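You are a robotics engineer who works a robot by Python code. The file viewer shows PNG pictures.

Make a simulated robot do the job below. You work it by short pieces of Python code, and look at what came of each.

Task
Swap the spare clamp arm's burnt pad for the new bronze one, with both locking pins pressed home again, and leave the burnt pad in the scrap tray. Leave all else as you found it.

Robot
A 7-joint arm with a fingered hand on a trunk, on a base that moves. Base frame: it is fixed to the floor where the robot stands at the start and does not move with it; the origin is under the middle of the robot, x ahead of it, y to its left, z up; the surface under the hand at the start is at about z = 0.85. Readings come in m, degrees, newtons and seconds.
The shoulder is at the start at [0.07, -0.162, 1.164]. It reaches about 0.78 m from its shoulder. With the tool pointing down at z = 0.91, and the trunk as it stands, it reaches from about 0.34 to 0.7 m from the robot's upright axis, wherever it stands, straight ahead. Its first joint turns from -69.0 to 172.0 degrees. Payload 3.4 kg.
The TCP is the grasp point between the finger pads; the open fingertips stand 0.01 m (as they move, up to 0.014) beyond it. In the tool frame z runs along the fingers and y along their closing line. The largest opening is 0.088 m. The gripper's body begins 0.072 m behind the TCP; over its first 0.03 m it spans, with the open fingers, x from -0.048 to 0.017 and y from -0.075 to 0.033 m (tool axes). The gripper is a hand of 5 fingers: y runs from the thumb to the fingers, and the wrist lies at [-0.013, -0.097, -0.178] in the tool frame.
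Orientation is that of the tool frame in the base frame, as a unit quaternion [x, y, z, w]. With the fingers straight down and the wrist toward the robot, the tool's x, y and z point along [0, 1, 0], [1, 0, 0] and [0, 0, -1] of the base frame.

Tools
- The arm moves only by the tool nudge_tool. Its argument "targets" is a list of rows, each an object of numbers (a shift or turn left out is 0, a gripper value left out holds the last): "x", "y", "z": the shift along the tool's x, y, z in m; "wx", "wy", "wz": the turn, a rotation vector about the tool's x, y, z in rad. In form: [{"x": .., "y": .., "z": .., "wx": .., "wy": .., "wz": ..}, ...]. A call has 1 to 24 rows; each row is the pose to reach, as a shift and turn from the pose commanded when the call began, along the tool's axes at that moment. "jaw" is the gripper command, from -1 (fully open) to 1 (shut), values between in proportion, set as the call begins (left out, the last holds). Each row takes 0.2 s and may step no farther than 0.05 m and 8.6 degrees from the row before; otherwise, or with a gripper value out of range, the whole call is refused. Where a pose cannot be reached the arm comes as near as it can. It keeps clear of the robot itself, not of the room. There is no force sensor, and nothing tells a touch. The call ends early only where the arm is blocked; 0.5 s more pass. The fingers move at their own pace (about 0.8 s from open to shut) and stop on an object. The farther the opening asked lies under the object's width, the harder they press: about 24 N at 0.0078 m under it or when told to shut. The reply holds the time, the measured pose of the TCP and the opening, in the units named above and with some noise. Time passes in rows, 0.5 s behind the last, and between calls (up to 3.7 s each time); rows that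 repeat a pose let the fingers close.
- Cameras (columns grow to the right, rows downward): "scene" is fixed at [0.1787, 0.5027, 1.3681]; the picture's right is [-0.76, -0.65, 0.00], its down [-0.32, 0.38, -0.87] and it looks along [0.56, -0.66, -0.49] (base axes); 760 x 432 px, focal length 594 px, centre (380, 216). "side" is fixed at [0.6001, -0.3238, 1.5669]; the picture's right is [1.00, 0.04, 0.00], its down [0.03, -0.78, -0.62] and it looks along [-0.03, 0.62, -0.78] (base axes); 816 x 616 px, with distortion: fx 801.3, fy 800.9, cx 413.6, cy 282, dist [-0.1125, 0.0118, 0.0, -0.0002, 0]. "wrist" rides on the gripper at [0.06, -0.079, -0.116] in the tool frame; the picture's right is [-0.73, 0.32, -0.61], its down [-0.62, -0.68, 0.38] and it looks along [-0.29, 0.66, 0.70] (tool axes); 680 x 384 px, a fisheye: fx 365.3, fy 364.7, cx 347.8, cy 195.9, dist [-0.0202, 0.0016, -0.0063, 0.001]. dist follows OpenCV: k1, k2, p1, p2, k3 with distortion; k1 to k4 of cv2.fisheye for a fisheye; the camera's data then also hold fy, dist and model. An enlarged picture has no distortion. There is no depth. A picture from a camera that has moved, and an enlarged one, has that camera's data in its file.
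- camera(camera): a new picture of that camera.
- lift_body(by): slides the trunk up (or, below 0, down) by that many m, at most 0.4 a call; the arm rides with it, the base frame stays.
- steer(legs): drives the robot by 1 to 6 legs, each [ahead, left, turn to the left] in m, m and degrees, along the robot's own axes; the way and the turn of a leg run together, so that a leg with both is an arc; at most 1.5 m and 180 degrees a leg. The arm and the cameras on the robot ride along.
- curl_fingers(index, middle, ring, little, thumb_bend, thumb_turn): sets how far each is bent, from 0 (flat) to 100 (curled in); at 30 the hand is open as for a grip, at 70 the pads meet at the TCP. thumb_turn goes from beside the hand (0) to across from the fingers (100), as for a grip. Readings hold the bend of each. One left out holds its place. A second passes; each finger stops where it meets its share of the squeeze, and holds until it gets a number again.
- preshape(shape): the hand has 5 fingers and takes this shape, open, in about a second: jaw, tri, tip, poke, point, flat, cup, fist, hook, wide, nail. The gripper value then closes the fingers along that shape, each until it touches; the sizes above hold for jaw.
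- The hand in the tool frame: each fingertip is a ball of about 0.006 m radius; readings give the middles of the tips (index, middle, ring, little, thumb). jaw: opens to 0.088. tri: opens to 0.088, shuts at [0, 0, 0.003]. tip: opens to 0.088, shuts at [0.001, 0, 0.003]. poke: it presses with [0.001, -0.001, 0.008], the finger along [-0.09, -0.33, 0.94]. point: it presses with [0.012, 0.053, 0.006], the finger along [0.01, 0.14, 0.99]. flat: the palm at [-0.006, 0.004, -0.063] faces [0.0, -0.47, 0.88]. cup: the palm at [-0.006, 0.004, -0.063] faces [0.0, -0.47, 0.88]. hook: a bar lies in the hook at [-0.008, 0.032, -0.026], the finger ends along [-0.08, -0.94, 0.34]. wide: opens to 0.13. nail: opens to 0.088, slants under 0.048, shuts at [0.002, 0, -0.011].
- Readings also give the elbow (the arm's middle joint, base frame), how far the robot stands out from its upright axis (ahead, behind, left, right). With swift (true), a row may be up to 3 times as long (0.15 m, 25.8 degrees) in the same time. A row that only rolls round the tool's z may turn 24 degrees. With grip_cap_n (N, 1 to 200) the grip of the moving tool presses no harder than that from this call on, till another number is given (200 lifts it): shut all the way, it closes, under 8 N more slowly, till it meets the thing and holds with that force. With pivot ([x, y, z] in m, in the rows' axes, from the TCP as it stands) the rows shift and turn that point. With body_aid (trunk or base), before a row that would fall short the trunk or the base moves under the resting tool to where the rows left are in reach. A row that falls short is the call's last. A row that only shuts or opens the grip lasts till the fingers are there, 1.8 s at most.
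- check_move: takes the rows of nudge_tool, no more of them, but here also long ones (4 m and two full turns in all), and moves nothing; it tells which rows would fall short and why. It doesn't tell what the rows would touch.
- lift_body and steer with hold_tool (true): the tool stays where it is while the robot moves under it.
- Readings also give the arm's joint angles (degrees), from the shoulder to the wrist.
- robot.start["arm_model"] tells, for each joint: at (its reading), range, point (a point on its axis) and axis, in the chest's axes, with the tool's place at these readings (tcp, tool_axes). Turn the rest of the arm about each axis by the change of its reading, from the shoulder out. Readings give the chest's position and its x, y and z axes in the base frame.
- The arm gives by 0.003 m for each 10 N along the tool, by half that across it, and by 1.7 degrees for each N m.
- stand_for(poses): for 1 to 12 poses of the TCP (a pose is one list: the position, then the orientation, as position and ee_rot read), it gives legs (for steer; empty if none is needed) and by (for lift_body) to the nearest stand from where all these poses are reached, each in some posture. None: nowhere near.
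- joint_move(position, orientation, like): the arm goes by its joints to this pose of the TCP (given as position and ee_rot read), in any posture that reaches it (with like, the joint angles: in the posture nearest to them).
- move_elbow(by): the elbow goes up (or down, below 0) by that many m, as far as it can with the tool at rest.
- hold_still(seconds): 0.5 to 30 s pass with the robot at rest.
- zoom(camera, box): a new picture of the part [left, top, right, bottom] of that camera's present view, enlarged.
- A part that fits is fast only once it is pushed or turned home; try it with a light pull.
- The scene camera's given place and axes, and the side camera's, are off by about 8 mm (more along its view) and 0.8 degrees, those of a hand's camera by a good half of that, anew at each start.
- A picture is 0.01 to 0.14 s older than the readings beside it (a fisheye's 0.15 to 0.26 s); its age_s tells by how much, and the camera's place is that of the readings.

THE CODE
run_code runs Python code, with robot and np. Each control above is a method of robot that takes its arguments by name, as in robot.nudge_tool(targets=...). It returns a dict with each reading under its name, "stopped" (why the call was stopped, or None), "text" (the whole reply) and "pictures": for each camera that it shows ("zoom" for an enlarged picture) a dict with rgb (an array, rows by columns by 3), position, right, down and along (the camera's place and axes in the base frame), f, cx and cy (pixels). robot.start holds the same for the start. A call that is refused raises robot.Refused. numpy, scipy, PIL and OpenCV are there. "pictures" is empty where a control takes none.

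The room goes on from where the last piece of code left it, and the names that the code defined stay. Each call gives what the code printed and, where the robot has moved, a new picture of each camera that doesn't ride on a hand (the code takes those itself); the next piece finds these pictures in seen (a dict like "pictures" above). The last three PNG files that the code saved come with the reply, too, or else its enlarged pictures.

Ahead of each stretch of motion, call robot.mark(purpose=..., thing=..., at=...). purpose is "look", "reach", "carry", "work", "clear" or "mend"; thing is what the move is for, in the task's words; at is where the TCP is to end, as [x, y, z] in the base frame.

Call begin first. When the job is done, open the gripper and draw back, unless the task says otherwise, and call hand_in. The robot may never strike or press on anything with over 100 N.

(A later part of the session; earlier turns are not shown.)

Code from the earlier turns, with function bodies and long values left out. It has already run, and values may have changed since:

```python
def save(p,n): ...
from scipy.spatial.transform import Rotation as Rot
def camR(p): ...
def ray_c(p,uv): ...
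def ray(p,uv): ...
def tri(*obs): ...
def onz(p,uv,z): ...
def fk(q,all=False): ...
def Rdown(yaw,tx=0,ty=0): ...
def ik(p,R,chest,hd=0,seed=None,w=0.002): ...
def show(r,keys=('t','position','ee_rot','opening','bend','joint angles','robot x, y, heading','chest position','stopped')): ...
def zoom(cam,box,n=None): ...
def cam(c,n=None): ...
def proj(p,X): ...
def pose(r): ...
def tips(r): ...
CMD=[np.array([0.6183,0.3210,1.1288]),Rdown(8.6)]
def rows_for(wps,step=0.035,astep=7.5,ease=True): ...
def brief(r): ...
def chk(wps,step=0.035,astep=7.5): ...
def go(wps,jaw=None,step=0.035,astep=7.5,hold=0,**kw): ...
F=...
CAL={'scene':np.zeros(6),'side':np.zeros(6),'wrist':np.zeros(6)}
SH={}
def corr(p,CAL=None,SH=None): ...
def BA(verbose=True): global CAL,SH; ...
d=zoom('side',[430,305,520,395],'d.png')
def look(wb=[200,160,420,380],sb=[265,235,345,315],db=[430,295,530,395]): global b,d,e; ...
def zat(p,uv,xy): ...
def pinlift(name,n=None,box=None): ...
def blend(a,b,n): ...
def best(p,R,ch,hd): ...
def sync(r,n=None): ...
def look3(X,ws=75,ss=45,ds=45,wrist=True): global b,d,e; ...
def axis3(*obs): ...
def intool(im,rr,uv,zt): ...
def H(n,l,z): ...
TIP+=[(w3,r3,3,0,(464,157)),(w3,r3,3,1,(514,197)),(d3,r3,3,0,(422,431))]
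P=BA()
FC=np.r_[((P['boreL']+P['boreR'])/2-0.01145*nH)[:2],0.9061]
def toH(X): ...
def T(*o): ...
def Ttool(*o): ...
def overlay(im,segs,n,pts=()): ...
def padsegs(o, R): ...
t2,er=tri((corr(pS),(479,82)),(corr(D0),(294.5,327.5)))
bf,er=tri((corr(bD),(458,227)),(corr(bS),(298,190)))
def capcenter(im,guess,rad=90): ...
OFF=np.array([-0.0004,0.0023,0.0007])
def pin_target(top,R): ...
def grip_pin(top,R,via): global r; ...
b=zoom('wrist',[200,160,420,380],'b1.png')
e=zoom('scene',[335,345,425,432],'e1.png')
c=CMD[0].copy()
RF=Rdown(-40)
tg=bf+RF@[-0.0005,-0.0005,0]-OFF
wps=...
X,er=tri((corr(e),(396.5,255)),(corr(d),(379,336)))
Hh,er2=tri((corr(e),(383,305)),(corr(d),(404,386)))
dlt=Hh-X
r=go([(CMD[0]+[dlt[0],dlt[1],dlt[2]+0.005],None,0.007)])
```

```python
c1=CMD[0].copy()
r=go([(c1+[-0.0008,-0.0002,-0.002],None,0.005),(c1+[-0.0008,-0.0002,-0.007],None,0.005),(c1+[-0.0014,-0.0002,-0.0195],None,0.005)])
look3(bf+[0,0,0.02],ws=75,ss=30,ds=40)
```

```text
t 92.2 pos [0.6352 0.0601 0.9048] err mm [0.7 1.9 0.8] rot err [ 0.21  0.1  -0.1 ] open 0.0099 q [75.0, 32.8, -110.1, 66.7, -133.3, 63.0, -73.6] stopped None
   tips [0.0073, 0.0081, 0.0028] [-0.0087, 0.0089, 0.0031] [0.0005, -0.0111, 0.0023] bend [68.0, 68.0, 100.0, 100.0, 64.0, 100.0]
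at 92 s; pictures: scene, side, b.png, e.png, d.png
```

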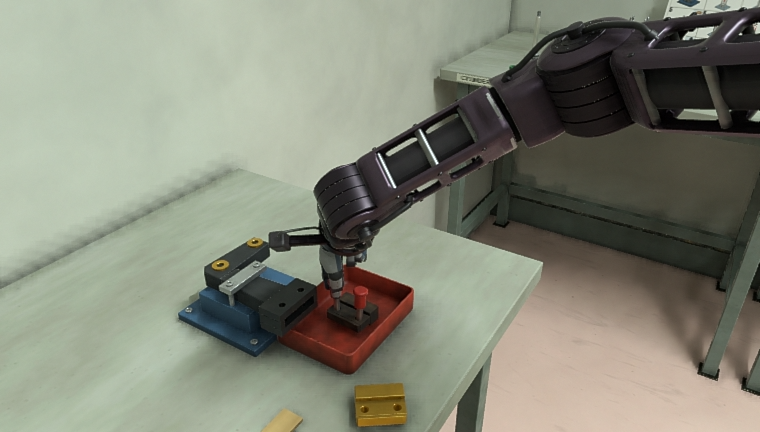

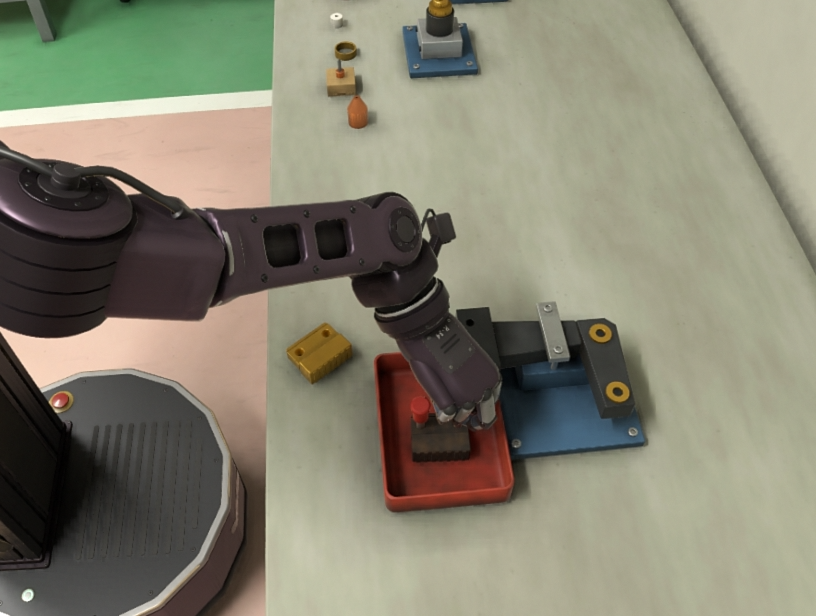

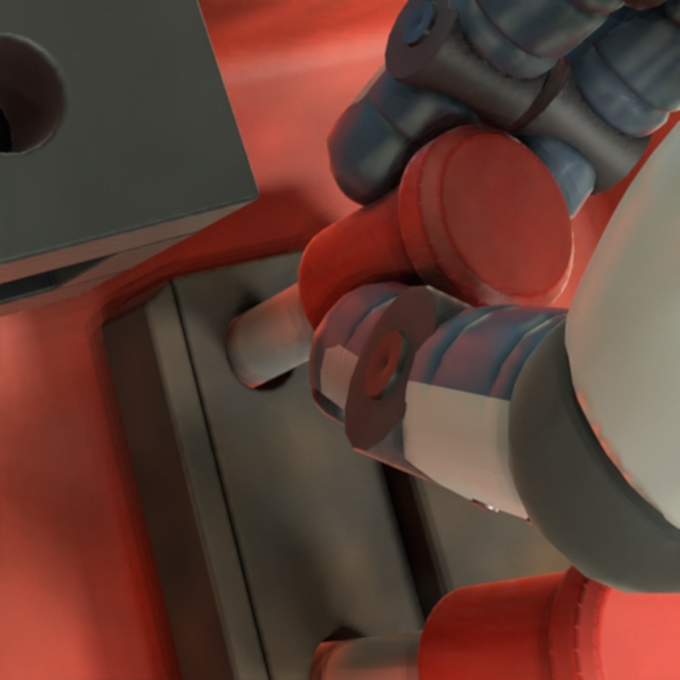

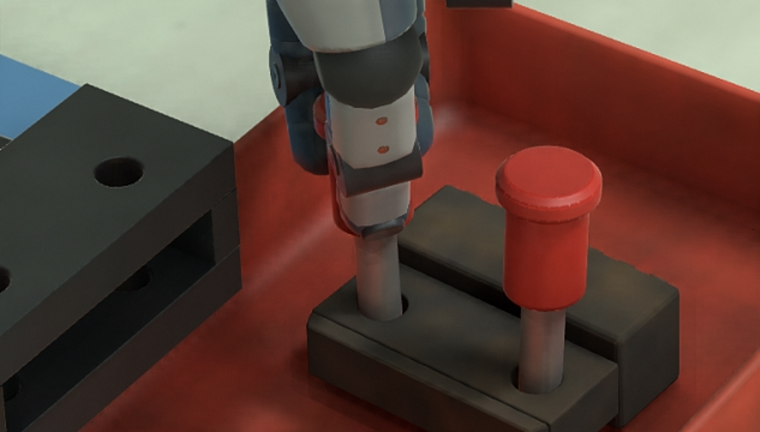

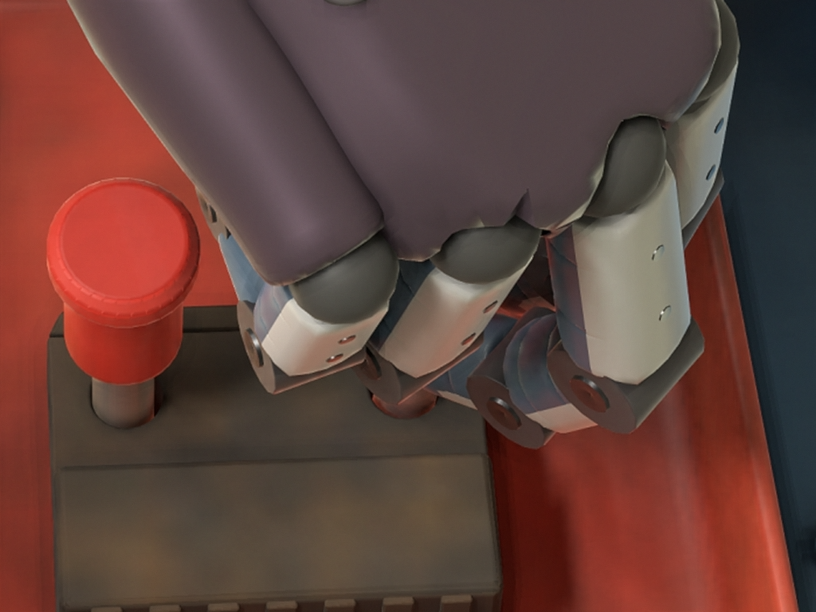

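```python
robot.mark(purpose='clear',thing='locking pin',at=[0.634,0.059,0.945])
c=CMD[0]+[-0.0008,0,-0.0006]
r=go([(c,),(c,),(c,),(c+[0,0,0.040],None,0.02)],jaw=0.3)
nS=zoom('scene',[335,370,425,432],'nS.png');nS['cam']='scene';nD=zoom('side',[270,305,370,395],'nD.png');nD['cam']='side'
e=zoom('scene',[315,270,385,345],'e.png');e['cam']='scene'
print(tri((corr(nS),(274,274)),(corr(nD),(452,191))),tri((corr(nS),(501,261)),(corr(nD),(270,319))))
overlay(nS,padsegs((P['hole1']+P['hole2'])/2-[0,0,0.006],Rot.from_euler('z',135.2,degrees=True).as_matrix()),'nS.png')
overlay(nD,padsegs((P['hole1']+P['hole2'])/2-[0,0,0.006],Rot.from_euler('z',135.2,degrees=True).as_matrix()),'nD.png')
hm=(P['hole1']+P['hole2'])/2;tN=np.array([np.cos(np.radians(135.2)),np.sin(np.radians(135.2)),0])
gN=hm-0.0250*tN;gN[2]=0.8665;print(gN)
for ty in (10,14):chk([([0.56,0.10,0.955],Rdown(0,0,4)),(gN+[0,0,0.06],Rdown(45.2,0,ty)),(gN,None)])
```

```text
t 94.5 pos [0.634  0.0607 0.943 ] err mm [ 0.3  2.5 -0.4] rot err [ 0.06  0.15 -0.1 ] open 0.0325 q [79.6, 36.0, -109.4, 73.5, -131.7, 67.6, -74.7] stopped None
   tips [0.0067, 0.0222, 0.0036] [-0.0068, 0.0207, 0.0031] [0.0001, -0.0225, 0.0024] bend [56.0, 56.0, 95.0, 97.0, 54.0, 100.0]
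(array([0.4901, 0.1643, 0.8665]), array([0., 0.])) (array([0.4647, 0.1387, 0.8663]), array([0., 0.]))
[0.4952 0.1339 0.8665]
15 every row is in reach
fingertips at the last pose, as now bent (base frame): [[0.505, 0.157, 0.865], [0.514, 0.146, 0.862], [0.511, 0.111, 0.908], [0.518, 0.103, 0.912], [0.479, 0.12, 0.865]]
15 every row is in reach
fingertips at the last pose, as now bent (base frame): [[0.505, 0.157, 0.865], [0.514, 0.146, 0.862], [0.513, 0.109, 0.906], [0.52, 0.101, 0.91], [0.479, 0.12, 0.865]]
at 95 s; pictures: scene, side, e.png, nS.png, nD.png
```

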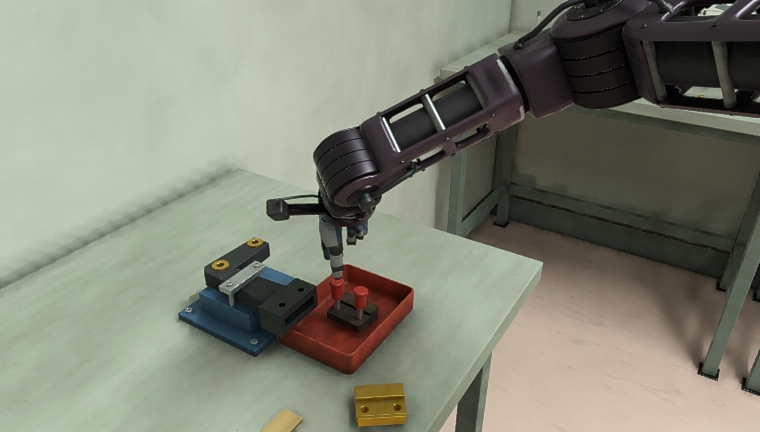

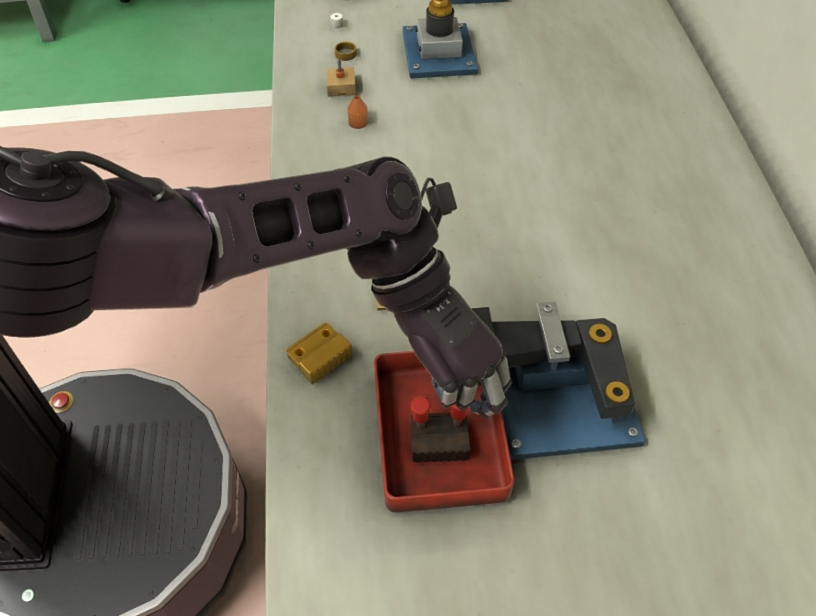

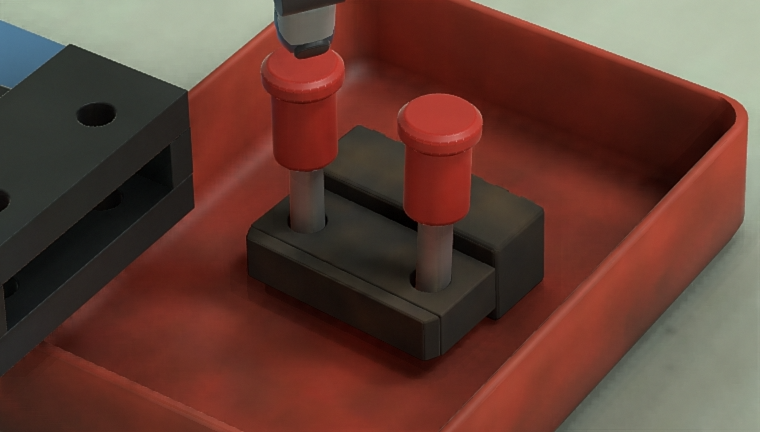

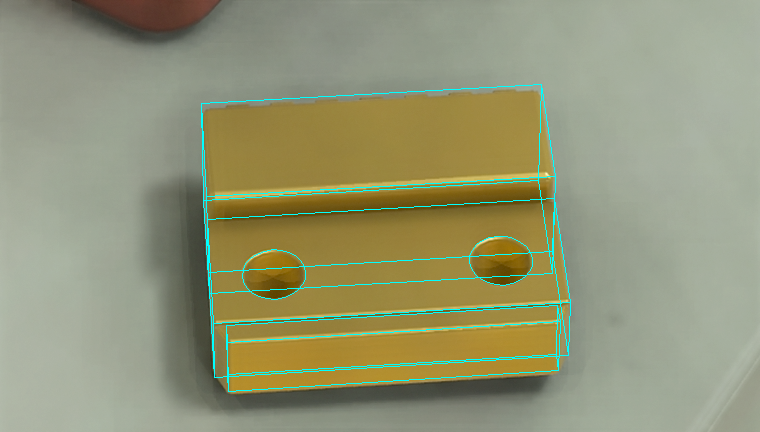

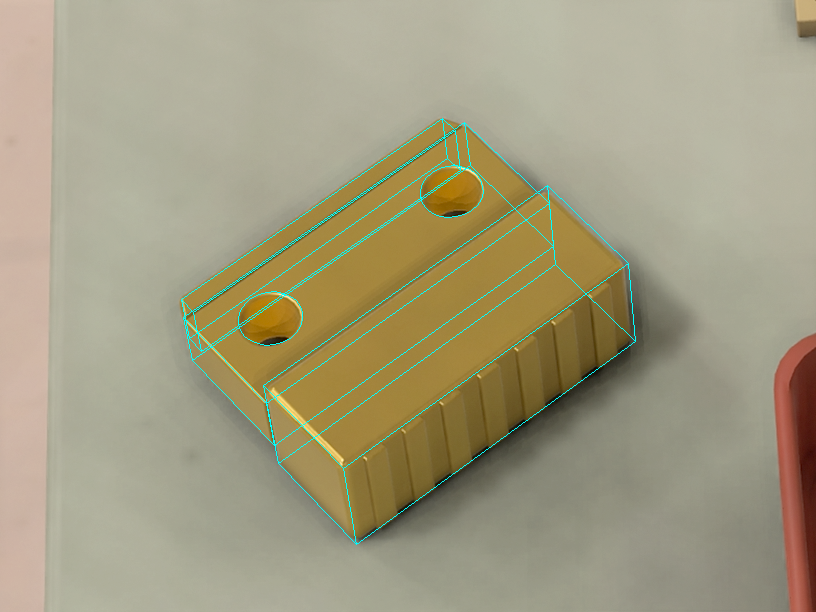

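```python
robot.mark(purpose='reach',thing='new bronze pad',at=[float(v) for v in gN])
RN=Rdown(45.2,0,11)
wps=[([0.565,0.095,0.958],Rdown(0,0,4)),(gN-OFF+[0,0,0.06],RN),(gN-OFF+[0,0,0.022],None,0.019)]
r=go(wps,jaw=-0.55,grip_cap_n=200)
look3(gN+[0.005,0,0.01],ws=140,ss=55,ds=60)
print(np.array(r['position'])-gN)
print(proj(corr(b),[P['hole1'],P['hole2']]))
```

```text
t 98.0 pos [0.4942 0.1329 0.888 ] err mm [-1.4  1.3  0.2] rot err [-0.1   0.21  0.04] open 0.0657 q [89.2, 44.0, -142.4, 92.1, -113.6, -1.1, -142.7] stopped None
   tips [0.0072, 0.0402, 0.0027] [-0.0066, 0.0397, 0.003] [-0.0004, -0.0402, 0.0011] bend [39.0, 39.0, 95.0, 97.0, 41.0, 99.0]
[-0.001  -0.001   0.0215]
[[248.0862 260.9375]
 [168.2065 395.1409]]
at 98 s; pictures: scene, side, b.png, e.png, d.png
```

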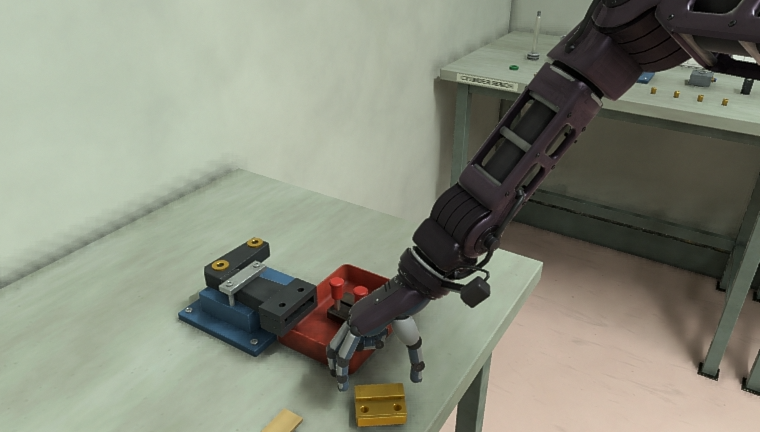

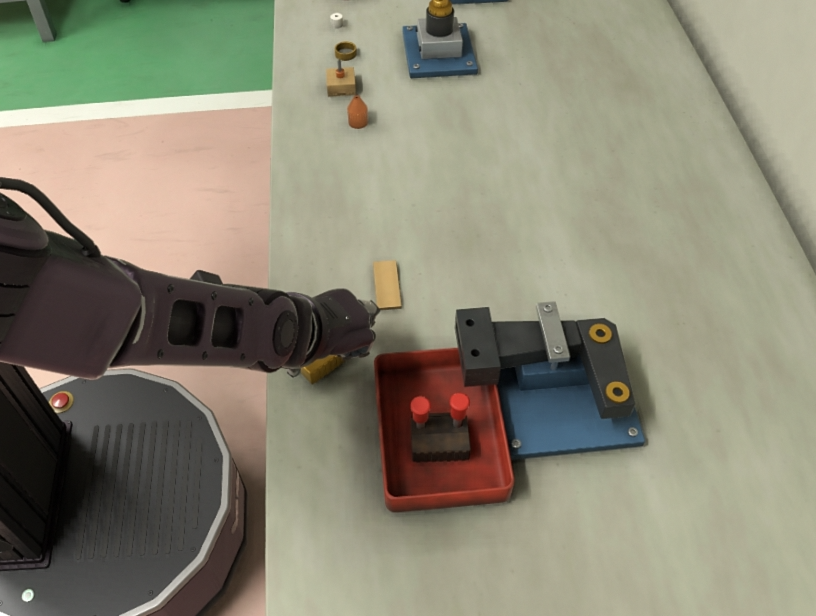

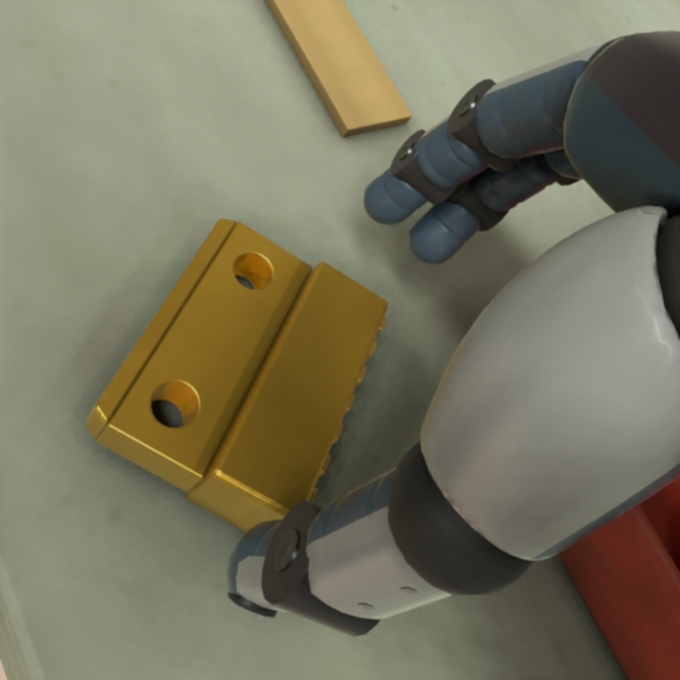

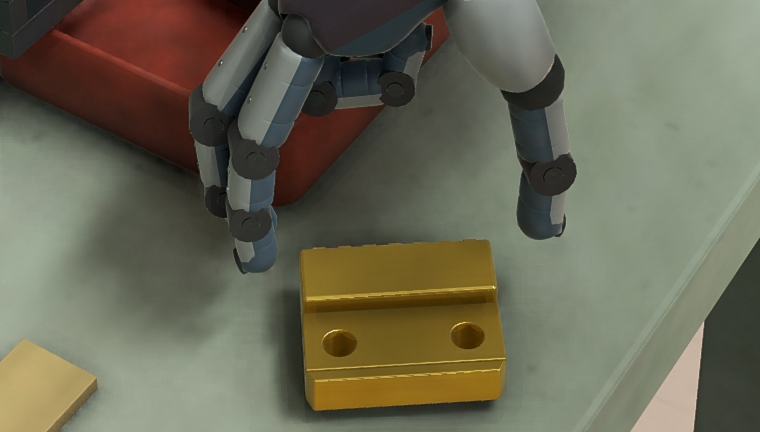

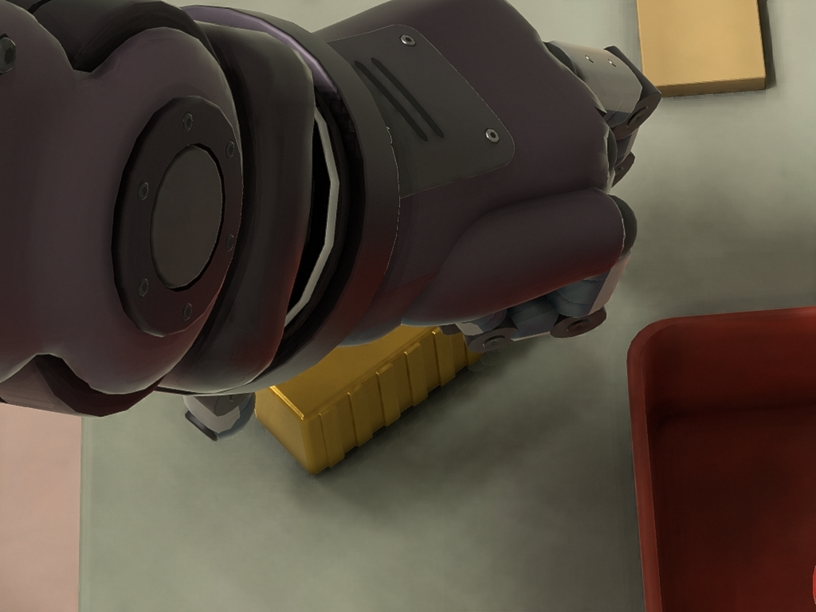

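```python
w4=b;w4['shot']=4;r4=r;e4=e;d4=d
print(proj(corr(e),tips(r))[[0,1,4]].round(),proj(corr(d),tips(r))[[0,1,4]].round(),proj(corr(b),tips(r))[[0,1,4]].round())
th,er=tri((corr(e),(539,217)),(corr(d),(222,405)));print(th-tips(r)[4],er)
F['hole1'].append((w4,(253,271)));F['hole2'].append((w4,(176,403)))
TIP+=[(w4,r4,4,0,(388,200)),(w4,r4,4,1,(435,238)),(e4,r4,4,0,(256,252)),(e4,r4,4,4,(539,217)),(d4,r4,4,4,(222,405))]
CALo={k:v.copy() for k,v in CAL.items()};SHo=dict(SH);Po=dict(P)
P=BA()
```

```text
[[262. 249.]
 [262. 221.]
 [542. 211.]] [[508. 154.]
 [549. 203.]
 [221. 397.]] [[381. 196.]
 [422. 234.]
 [264. 556.]]
[ 0.0003 -0.     -0.0026] [0.0004 0.0004]
pinL [0.6407 0.1457 0.9477] [ 0.1 -0.3] [0.  0.1] [-0.2  0.1] [-0.3 -0.2]
pinR [0.6461 0.11   0.9483] [ 0.  -0.1] [-0.  0.] [ 0.8 -0.4] [-0.2  0. ]
hole1 [0.4903 0.1635 0.8666] [0. 0.] [-0.1  0.2] [0.2 0.1] [ 0.1 -0.6]
hole2 [0.4651 0.138  0.8667] [-0.1 -0.1] [ 0.1 -0. ] [-0.1  0.1] [-0.3  0.1]
ring1 [0.7716 0.1413 0.9205] [-0.2 -0.1] [-0.1  0.1] [ 0.4 -0. ] [-0.1  0. ]
ring2 [0.7819 0.0739 0.9203] [-0. -0.] [-0.  0.] [-0.2 -0.2]
nutA [0.7192 0.1645 0.9281] [-0.   0.2] [ 0.  -0.3] [-0.2 -0.8] [0.4 0.3]
nutB [0.7269 0.1149 0.9284] [0.1 0. ] [ 0. -0.] [-0.2 -0.5]
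headFL [0.6268 0.1615 0.9225] [-0.6  0.1] [-0. -0.] [0.  0.1] [ 0.1 -0.1]
headFR [0.6377 0.0907 0.9224] [-0.   0.2] [ 0.1 -0. ] [ 0.3 -0. ]
headBL [0.6599 0.1665 0.9225] [-0.1  0.2] [-0.2 -0.1] [0.3 0.1] [-0.  -0.1]
scrNL [0.6713 0.1718 0.8647] [-0.1 -0. ] [-0.   0.1]
scrFL [0.7888 0.1896 0.8639] [-0.1  0.1] [0.3 0.1] [-1.  -0.3]
scrNR [0.6912 0.0449 0.8648] [ 0.5 -0.1] [-0.3  0. ] [0.4 0.2]
boreL [0.6411 0.1455 0.9227] [0.1 0.1] [0.  0.1] [-0.2 -0.2]
boreR [0.6466 0.1098 0.9227] [-0.1  0.1] [ 0. -0.] [ 0.2 -0.2]
headBR [0.6704 0.0957 0.922 ] [-0.3  0.1] [-0. -0.] [ 0.6 -0.4]
tip scene 1 0 [ 0.8 -0.1]
tip scene 1 1 [-0.4  0.4]
tip scene 1 4 [-0.4 -0.4]
tip side 1 4 [ 0.2 -0.4]
tip side 1 1 [-0.  0.]
tip wrist 2 0 [-0.3 -0. ]
tip wrist 2 1 [-0.1 -0. ]
tip scene 2 0 [0.5 1. ]
tip scene 2 1 [0.1 0.5]
tip scene 2 4 [ 0.9 -0.3]
tip side 2 4 [-0.2 -0.4]
tip wrist 3 0 [1.2 0.3]
tip wrist 3 1 [1.  1.5]
tip side 3 0 [-1.3  0.2]
tip wrist 4 0 [-1.1 -0.7]
tip wrist 4 1 [-2.4 -0.5]
tip scene 4 0 [0.7 0.3]
tip scene 4 4 [ 0.  -0.2]
tip side 4 4 [-0.2 -2.7]
scene [-0.5 -4.3 -3.8] [-0.05 -0.11 -0.38]
side [ 1.9 -2.3 -3.9] [ 0.04  0.14 -0.61]
wrist [-0.7  2.   4.3] [0.02 0.13 0.29]
{0: array([0.2, 0.9, 0.4]), 1: array([-0.2, -0.2, -0.3]), 2: array([ 0.6, -1.3, -0.1]), 3: array([-0.7, -0.3,  0. ]), 4: array([ 0. ,  0.9, -0.1])}
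at 98 s; pictures: none, as the robot has not moved
```

```python
c=CMD[0]-0.0009*tN+0.0009*np.array([0.705,0.71,0])
r=go([(c+[0,0,-0.010],None,0.01),(c+[0,0,-0.0220],None,0.006)])
r=go([(CMD[0],)],jaw=0.0,hold=3)
look3(gN,ws=130,ss=42,ds=50)
print(np.array(r['position'])-gN)
```

```text
t 99.1 pos [0.4969 0.1344 0.8659] err mm [0.1 2.8 0.1] rot err [-0.1   0.21  0.04] open 0.0657 q [85.0, 42.3, -141.1, 87.9, -113.8, -2.9, -143.0] stopped None
   tips [0.0072, 0.0402, 0.0027] [-0.0066, 0.0397, 0.003] [-0.0004, -0.0402, 0.0011] bend [39.0, 39.0, 95.0, 97.0, 41.0, 99.0]
t 101.1 pos [0.4972 0.134  0.8661] err mm [0.4 2.4 0.3] rot err [-0.1   0.21  0.04] open 0.0492 q [85.0, 42.4, -141.0, 87.9, -113.9, -2.8, -143.0] stopped None
   tips [0.0078, 0.032, 0.0025] [-0.0081, 0.0296, 0.003] [0.0001, -0.0306, 0.004] bend [46.0, 48.0, 100.0, 100.0, 48.0, 100.0]
[ 0.002   0.0001 -0.0004]
at 101 s; pictures: scene, side, b.png, e.png, d.png
```

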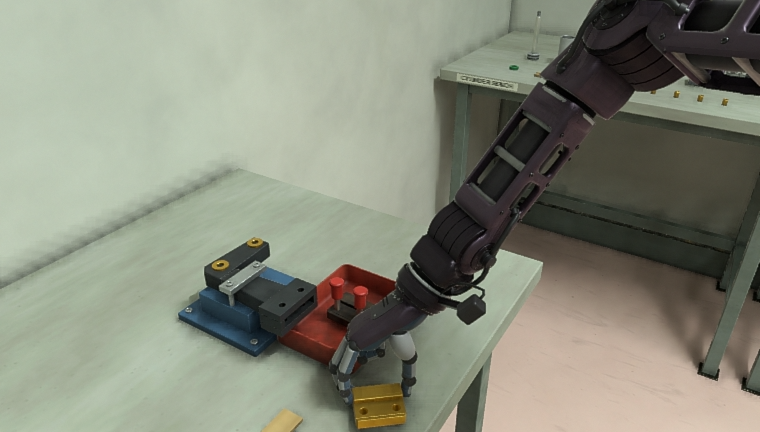

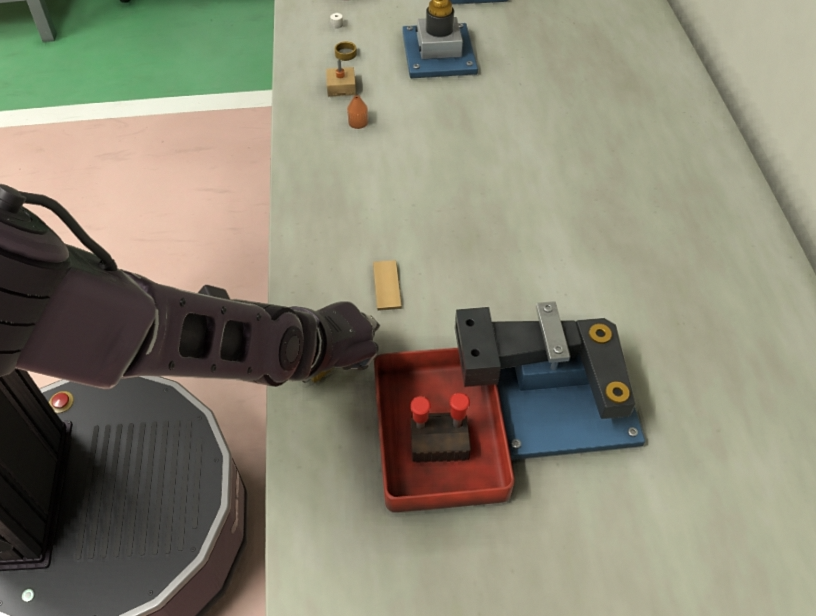

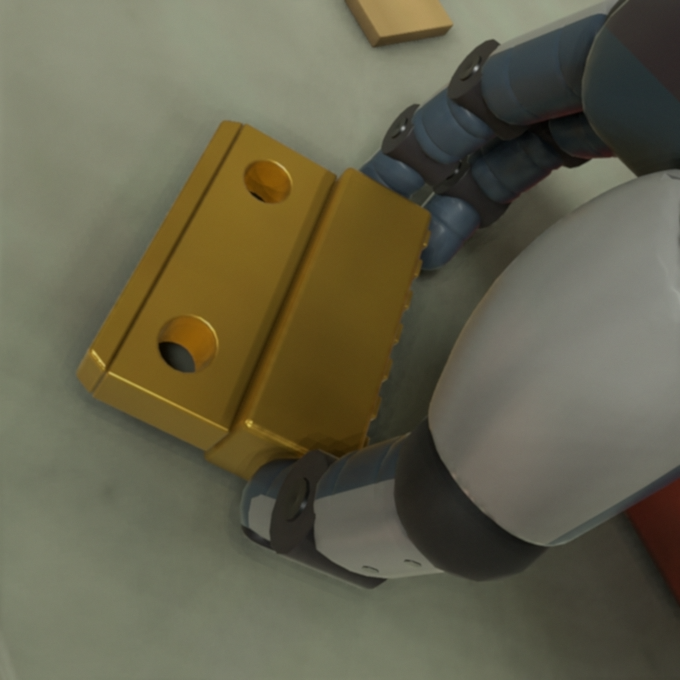

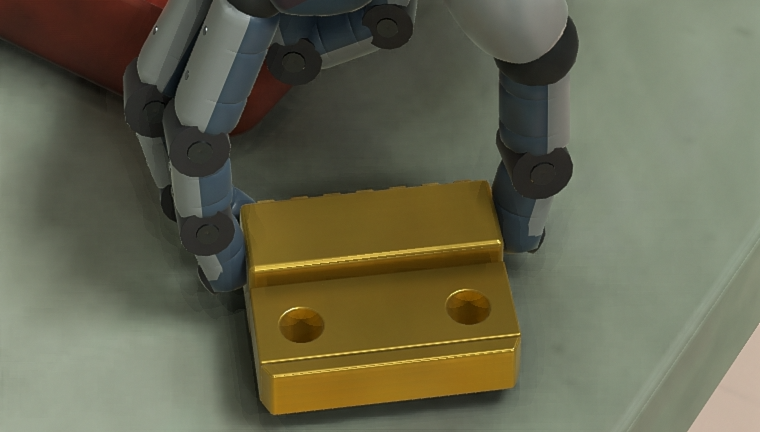

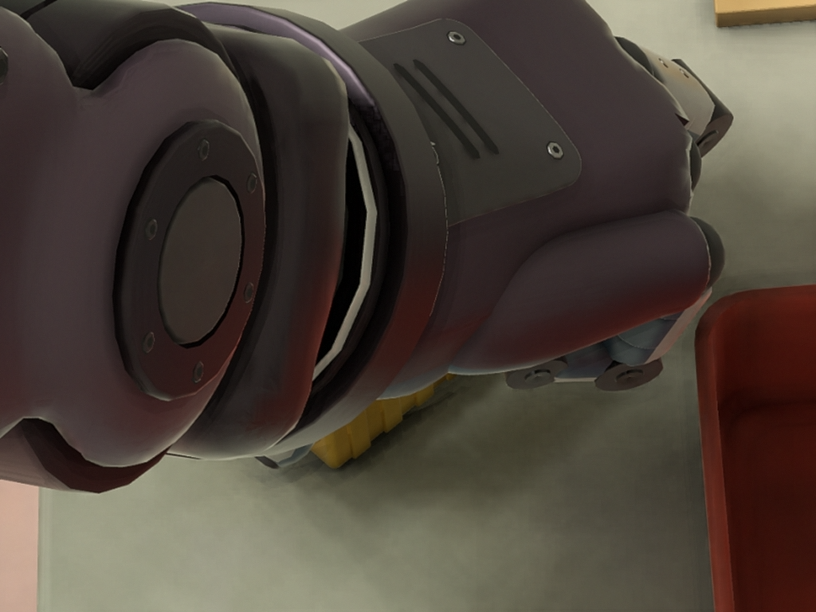

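```python
h1_=onz(corr(e),(301,324),0.8666);h2_=onz(corr(e),(468,306),0.8666);print(h1_,h2_,np.degrees(np.arctan2(*(h1_-h2_)[[1,0]])))
g1=onz(corr(b),(268,181),0.8666);g2=onz(corr(b),(188,344),0.8666);print(g1,g2,np.degrees(np.arctan2(*(g1-g2)[[1,0]])))
for A,B in((h1_,h2_),(g1,g2)):
    cdir=(A-B)/np.linalg.norm(A-B);tdir=np.array([-cdir[1],cdir[0],0]);m=(A+B)/2
    print([np.round([-(t-m)@tdir-0.0122,(t-m)@cdir,t[2]],4).tolist() for t in tips(r)[[0,1,4]]])
```

```text
[0.4897 0.166  0.8666] [0.466  0.1389 0.8666] 48.87161598444888
[0.4898 0.1647 0.8666] [0.4661 0.1377 0.8666] 48.73492947258401
[[0.0084, 0.0313, 0.865], [0.0237, 0.0279, 0.8615], [0.0117, -0.0317, 0.8623]]
[[0.0075, 0.0322, 0.865], [0.0228, 0.0288, 0.8615], [0.0109, -0.0307, 0.8623]]
at 101 s; pictures: none, as the robot has not moved
```

```python
robot.mark(purpose='mend',thing='new bronze pad',at=[0.495,0.136,0.8665])
tN2=np.array([np.cos(np.radians(138.8)),np.sin(np.radians(138.8)),0]);RN=Rdown(48.8,0,11)
c=CMD[0].copy()
r=go([(c,),(c,),(c+0.0026*tN2,RN)],jaw=-0.42)
r=go([(CMD[0],)],jaw=0.0,hold=3)
look3(gN,ws=130,ss=42,ds=50)
```

```text
t 102.8 pos [0.4957 0.1344 0.8644] err mm [ 0.8  1.1 -1.4] rot err [0.2  0.08 0.13] open 0.0644 q [87.0, 40.5, -145.1, 87.1, -128.7, -6.8, -128.6] stopped None
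   tips [0.0063, 0.0371, 0.0026] [-0.0067, 0.0365, 0.0036] [-0.0001, -0.0387, 0.0029] bend [41.0, 42.0, 95.0, 97.0, 40.0, 99.0]
t 104.8 pos [0.4957 0.1347 0.8646] err mm [ 0.8  1.4 -1.2] rot err [0.2  0.08 0.13] open 0.0488 q [87.0, 40.4, -145.1, 87.0, -128.6, -6.9, -128.7] stopped None
   tips [0.0074, 0.0326, 0.0027] [-0.0074, 0.0323, 0.0029] [0.0, -0.0328, 0.002] bend [47.0, 47.0, 100.0, 100.0, 50.0, 100.0]
at 105 s; pictures: scene, side, b.png, e.png, d.png
```

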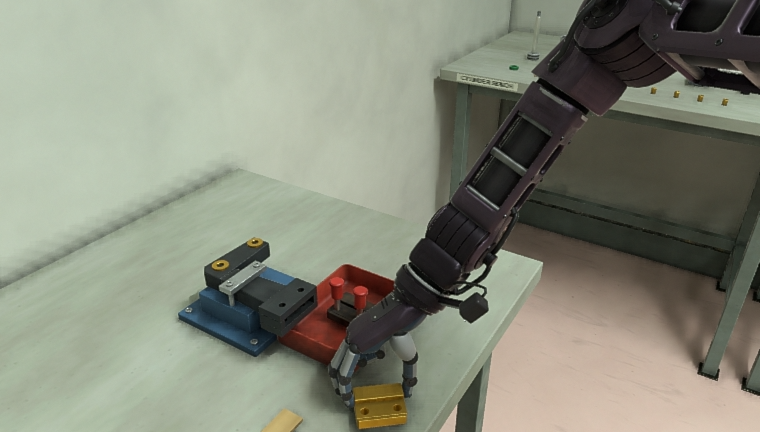

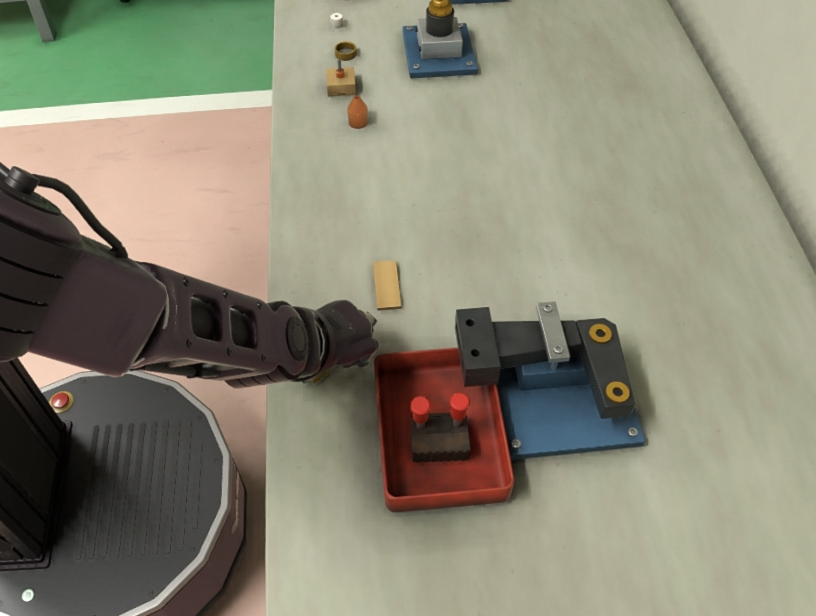

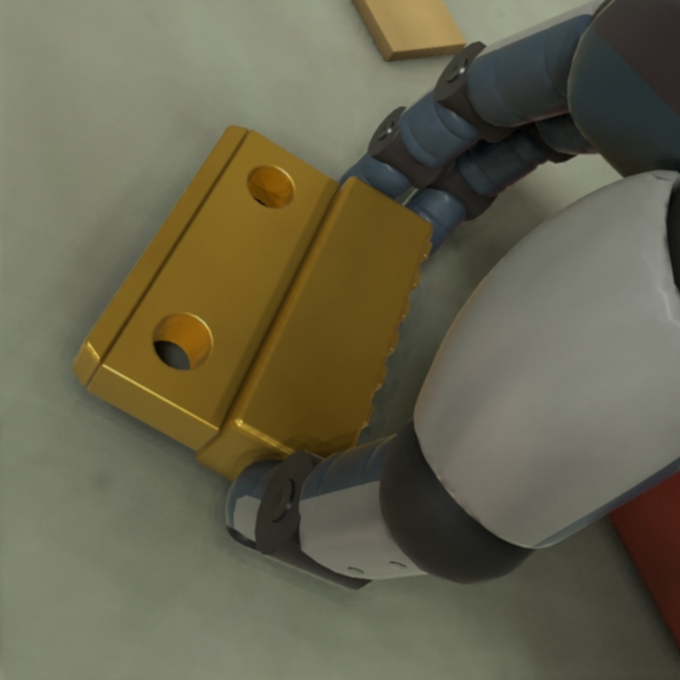

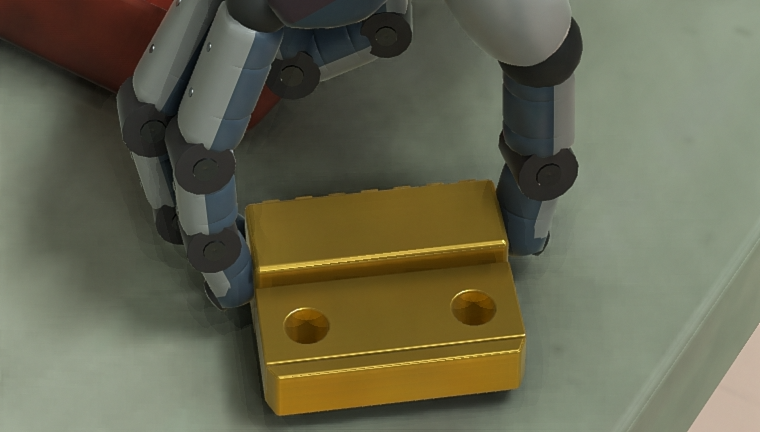

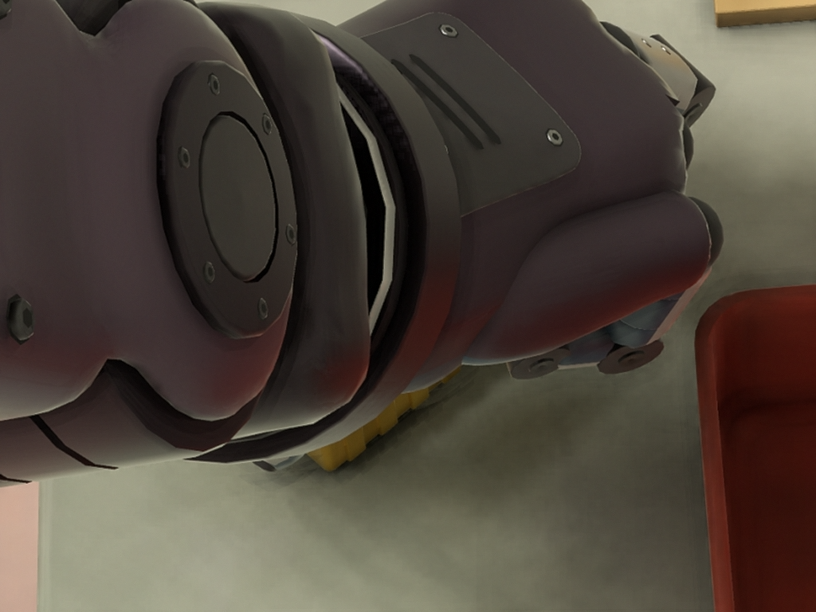

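```python
rG=r;bG=b;eG=e
h1_=onz(corr(e),(307,325),0.8666);h2_=onz(corr(e),(474,307),0.8666);yawP=np.degrees(np.arctan2(*(h1_-h2_)[[1,0]]));print(h1_,h2_,yawP)
p,R=pose(rG);mid=(h1_+h2_)/2-[0,0,0.006];padT=R.T@(mid-p);print('pad mid-hole in tool',padT)
g1=onz(corr(b),(271,187),0.8666);g2=onz(corr(b),(183,341),0.8666);print(R.T@((g1+g2)/2-[0,0,0.006]-p),np.degrees(np.arctan2(*(g1-g2)[[1,0]])))
kD=zoom('side',[400,385,480,445],'kD.png');kD['cam']='side';kS=zoom('scene',[315,265,385,325],'kS.png');kS['cam']='scene'
RI=Rdown(-81.4,0,11)
print('TCP for aligned pad, relative to hole line',toH(FC-RI@padT))
```

```text
[0.4886 0.1654 0.8666] [0.4649 0.1383 0.8666] 48.86668259045471
pad mid-hole in tool [0.0243 0.0004 0.0089]
[0.0232 0.0001 0.0087] 48.816412161901646
TCP for aligned pad, relative to hole line [-0.0256  0.0004  0.9102]
at 105 s; pictures: kD.png, kS.png
```

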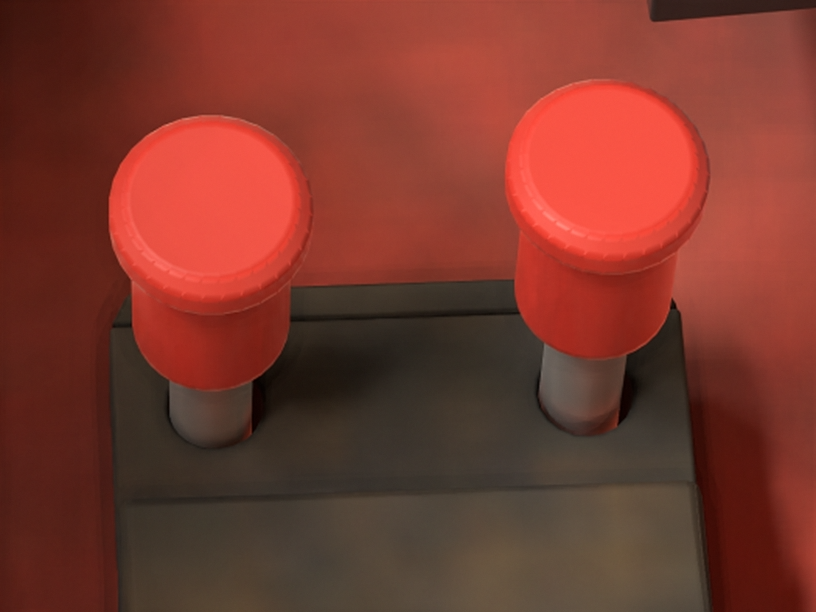

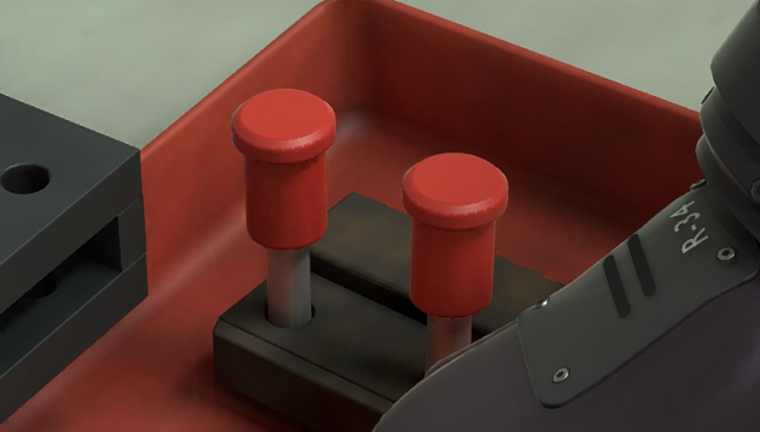

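```python
kn,er=tri((corr(kD),(210,197)),(corr(kS),(455,180)));kf,er2=tri((corr(kD),(607,160)),(corr(kS),(284,115)));print(toH(kn),er,toH(kf),er2)
robot.mark(purpose='carry',thing='new bronze pad',at=[float(v) for v in H(-0.0137,0,0.910)])
c=CMD[0].copy()
wps=[(c+[0,0,0.012],None,0.006),(c+[0,0.002,0.045],Rdown(42,0,11),0.017),([0.525,0.135,0.935],Rdown(0,0,11)),(H(-0.062,0.002,0.930),Rdown(-60,0,11)),(H(-0.050,-0.0012,0.920),RI)]
wps.append((H(-0.046,-0.0015,0.911),None,0.005))
chk(wps,astep=8.0)
```

```text
[-0.047  -0.066   0.9155] [0.0002 0.0002] [-0.0098 -0.0656  0.9154] [0.0002 0.0002]
23 every row is in reach
fingertips at the last pose, as now bent (base frame): [[0.599, 0.089, 0.91], [0.586, 0.087, 0.907], [0.556, 0.12, 0.96], [0.545, 0.118, 0.963], [0.583, 0.151, 0.909]]
at 105 s; pictures: scene, side
```

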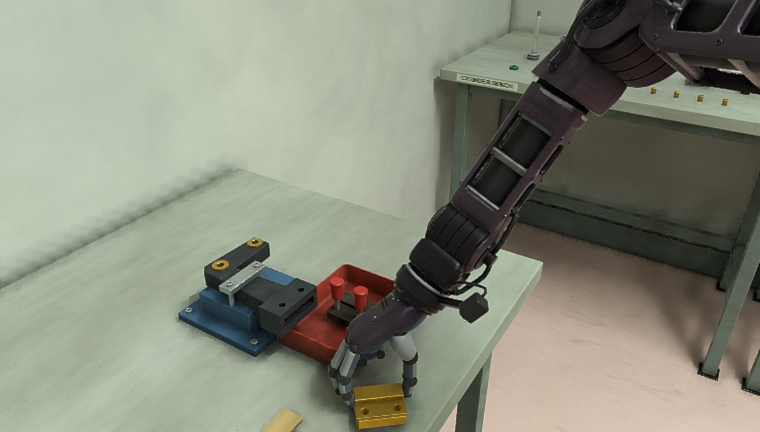

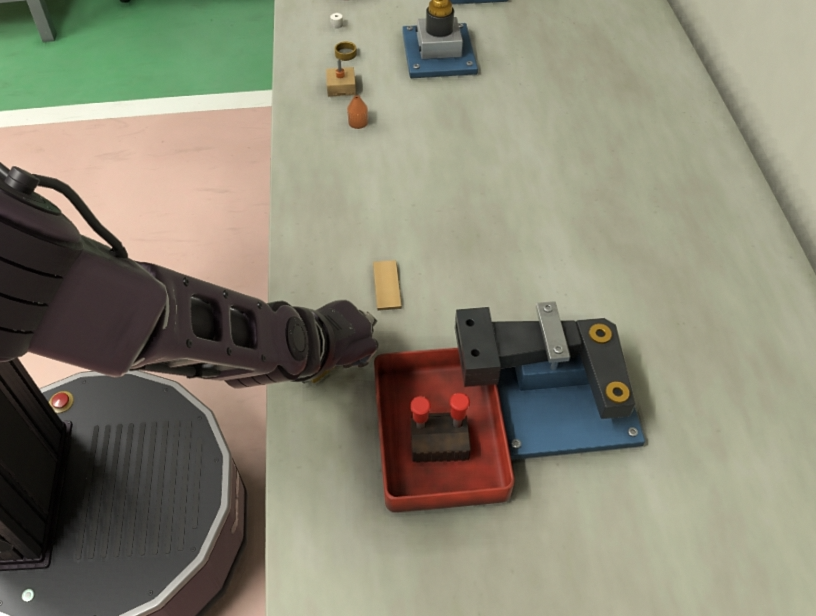

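```python
r=go(wps,astep=8.0);rI=r
print(toH(r['position']),r['chest position'])
look3(H(-0.02,0,0.91),ws=130,ss=45,ds=50);bI,eI,dI=b,e,d
```

```text
t 110.0 pos [0.5876 0.1196 0.9118] err mm [0.5 1.8 0.8] rot err [-0.02  0.07 -0.08] open 0.0481 q [81.4, 20.2, -122.3, 70.5, -115.8, 81.0, -22.8] stopped None
   tips [0.0072, 0.0311, 0.0024] [-0.0075, 0.0314, 0.0034] [-0.001, -0.0323, 0.0021] bend [47.0, 47.0, 100.0, 100.0, 50.0, 100.0]
[-0.0453  0.0002  0.9118] [0.0016, 0.2266, 1.2967]
at 110 s; pictures: scene, side, b.png, e.png, d.png
```

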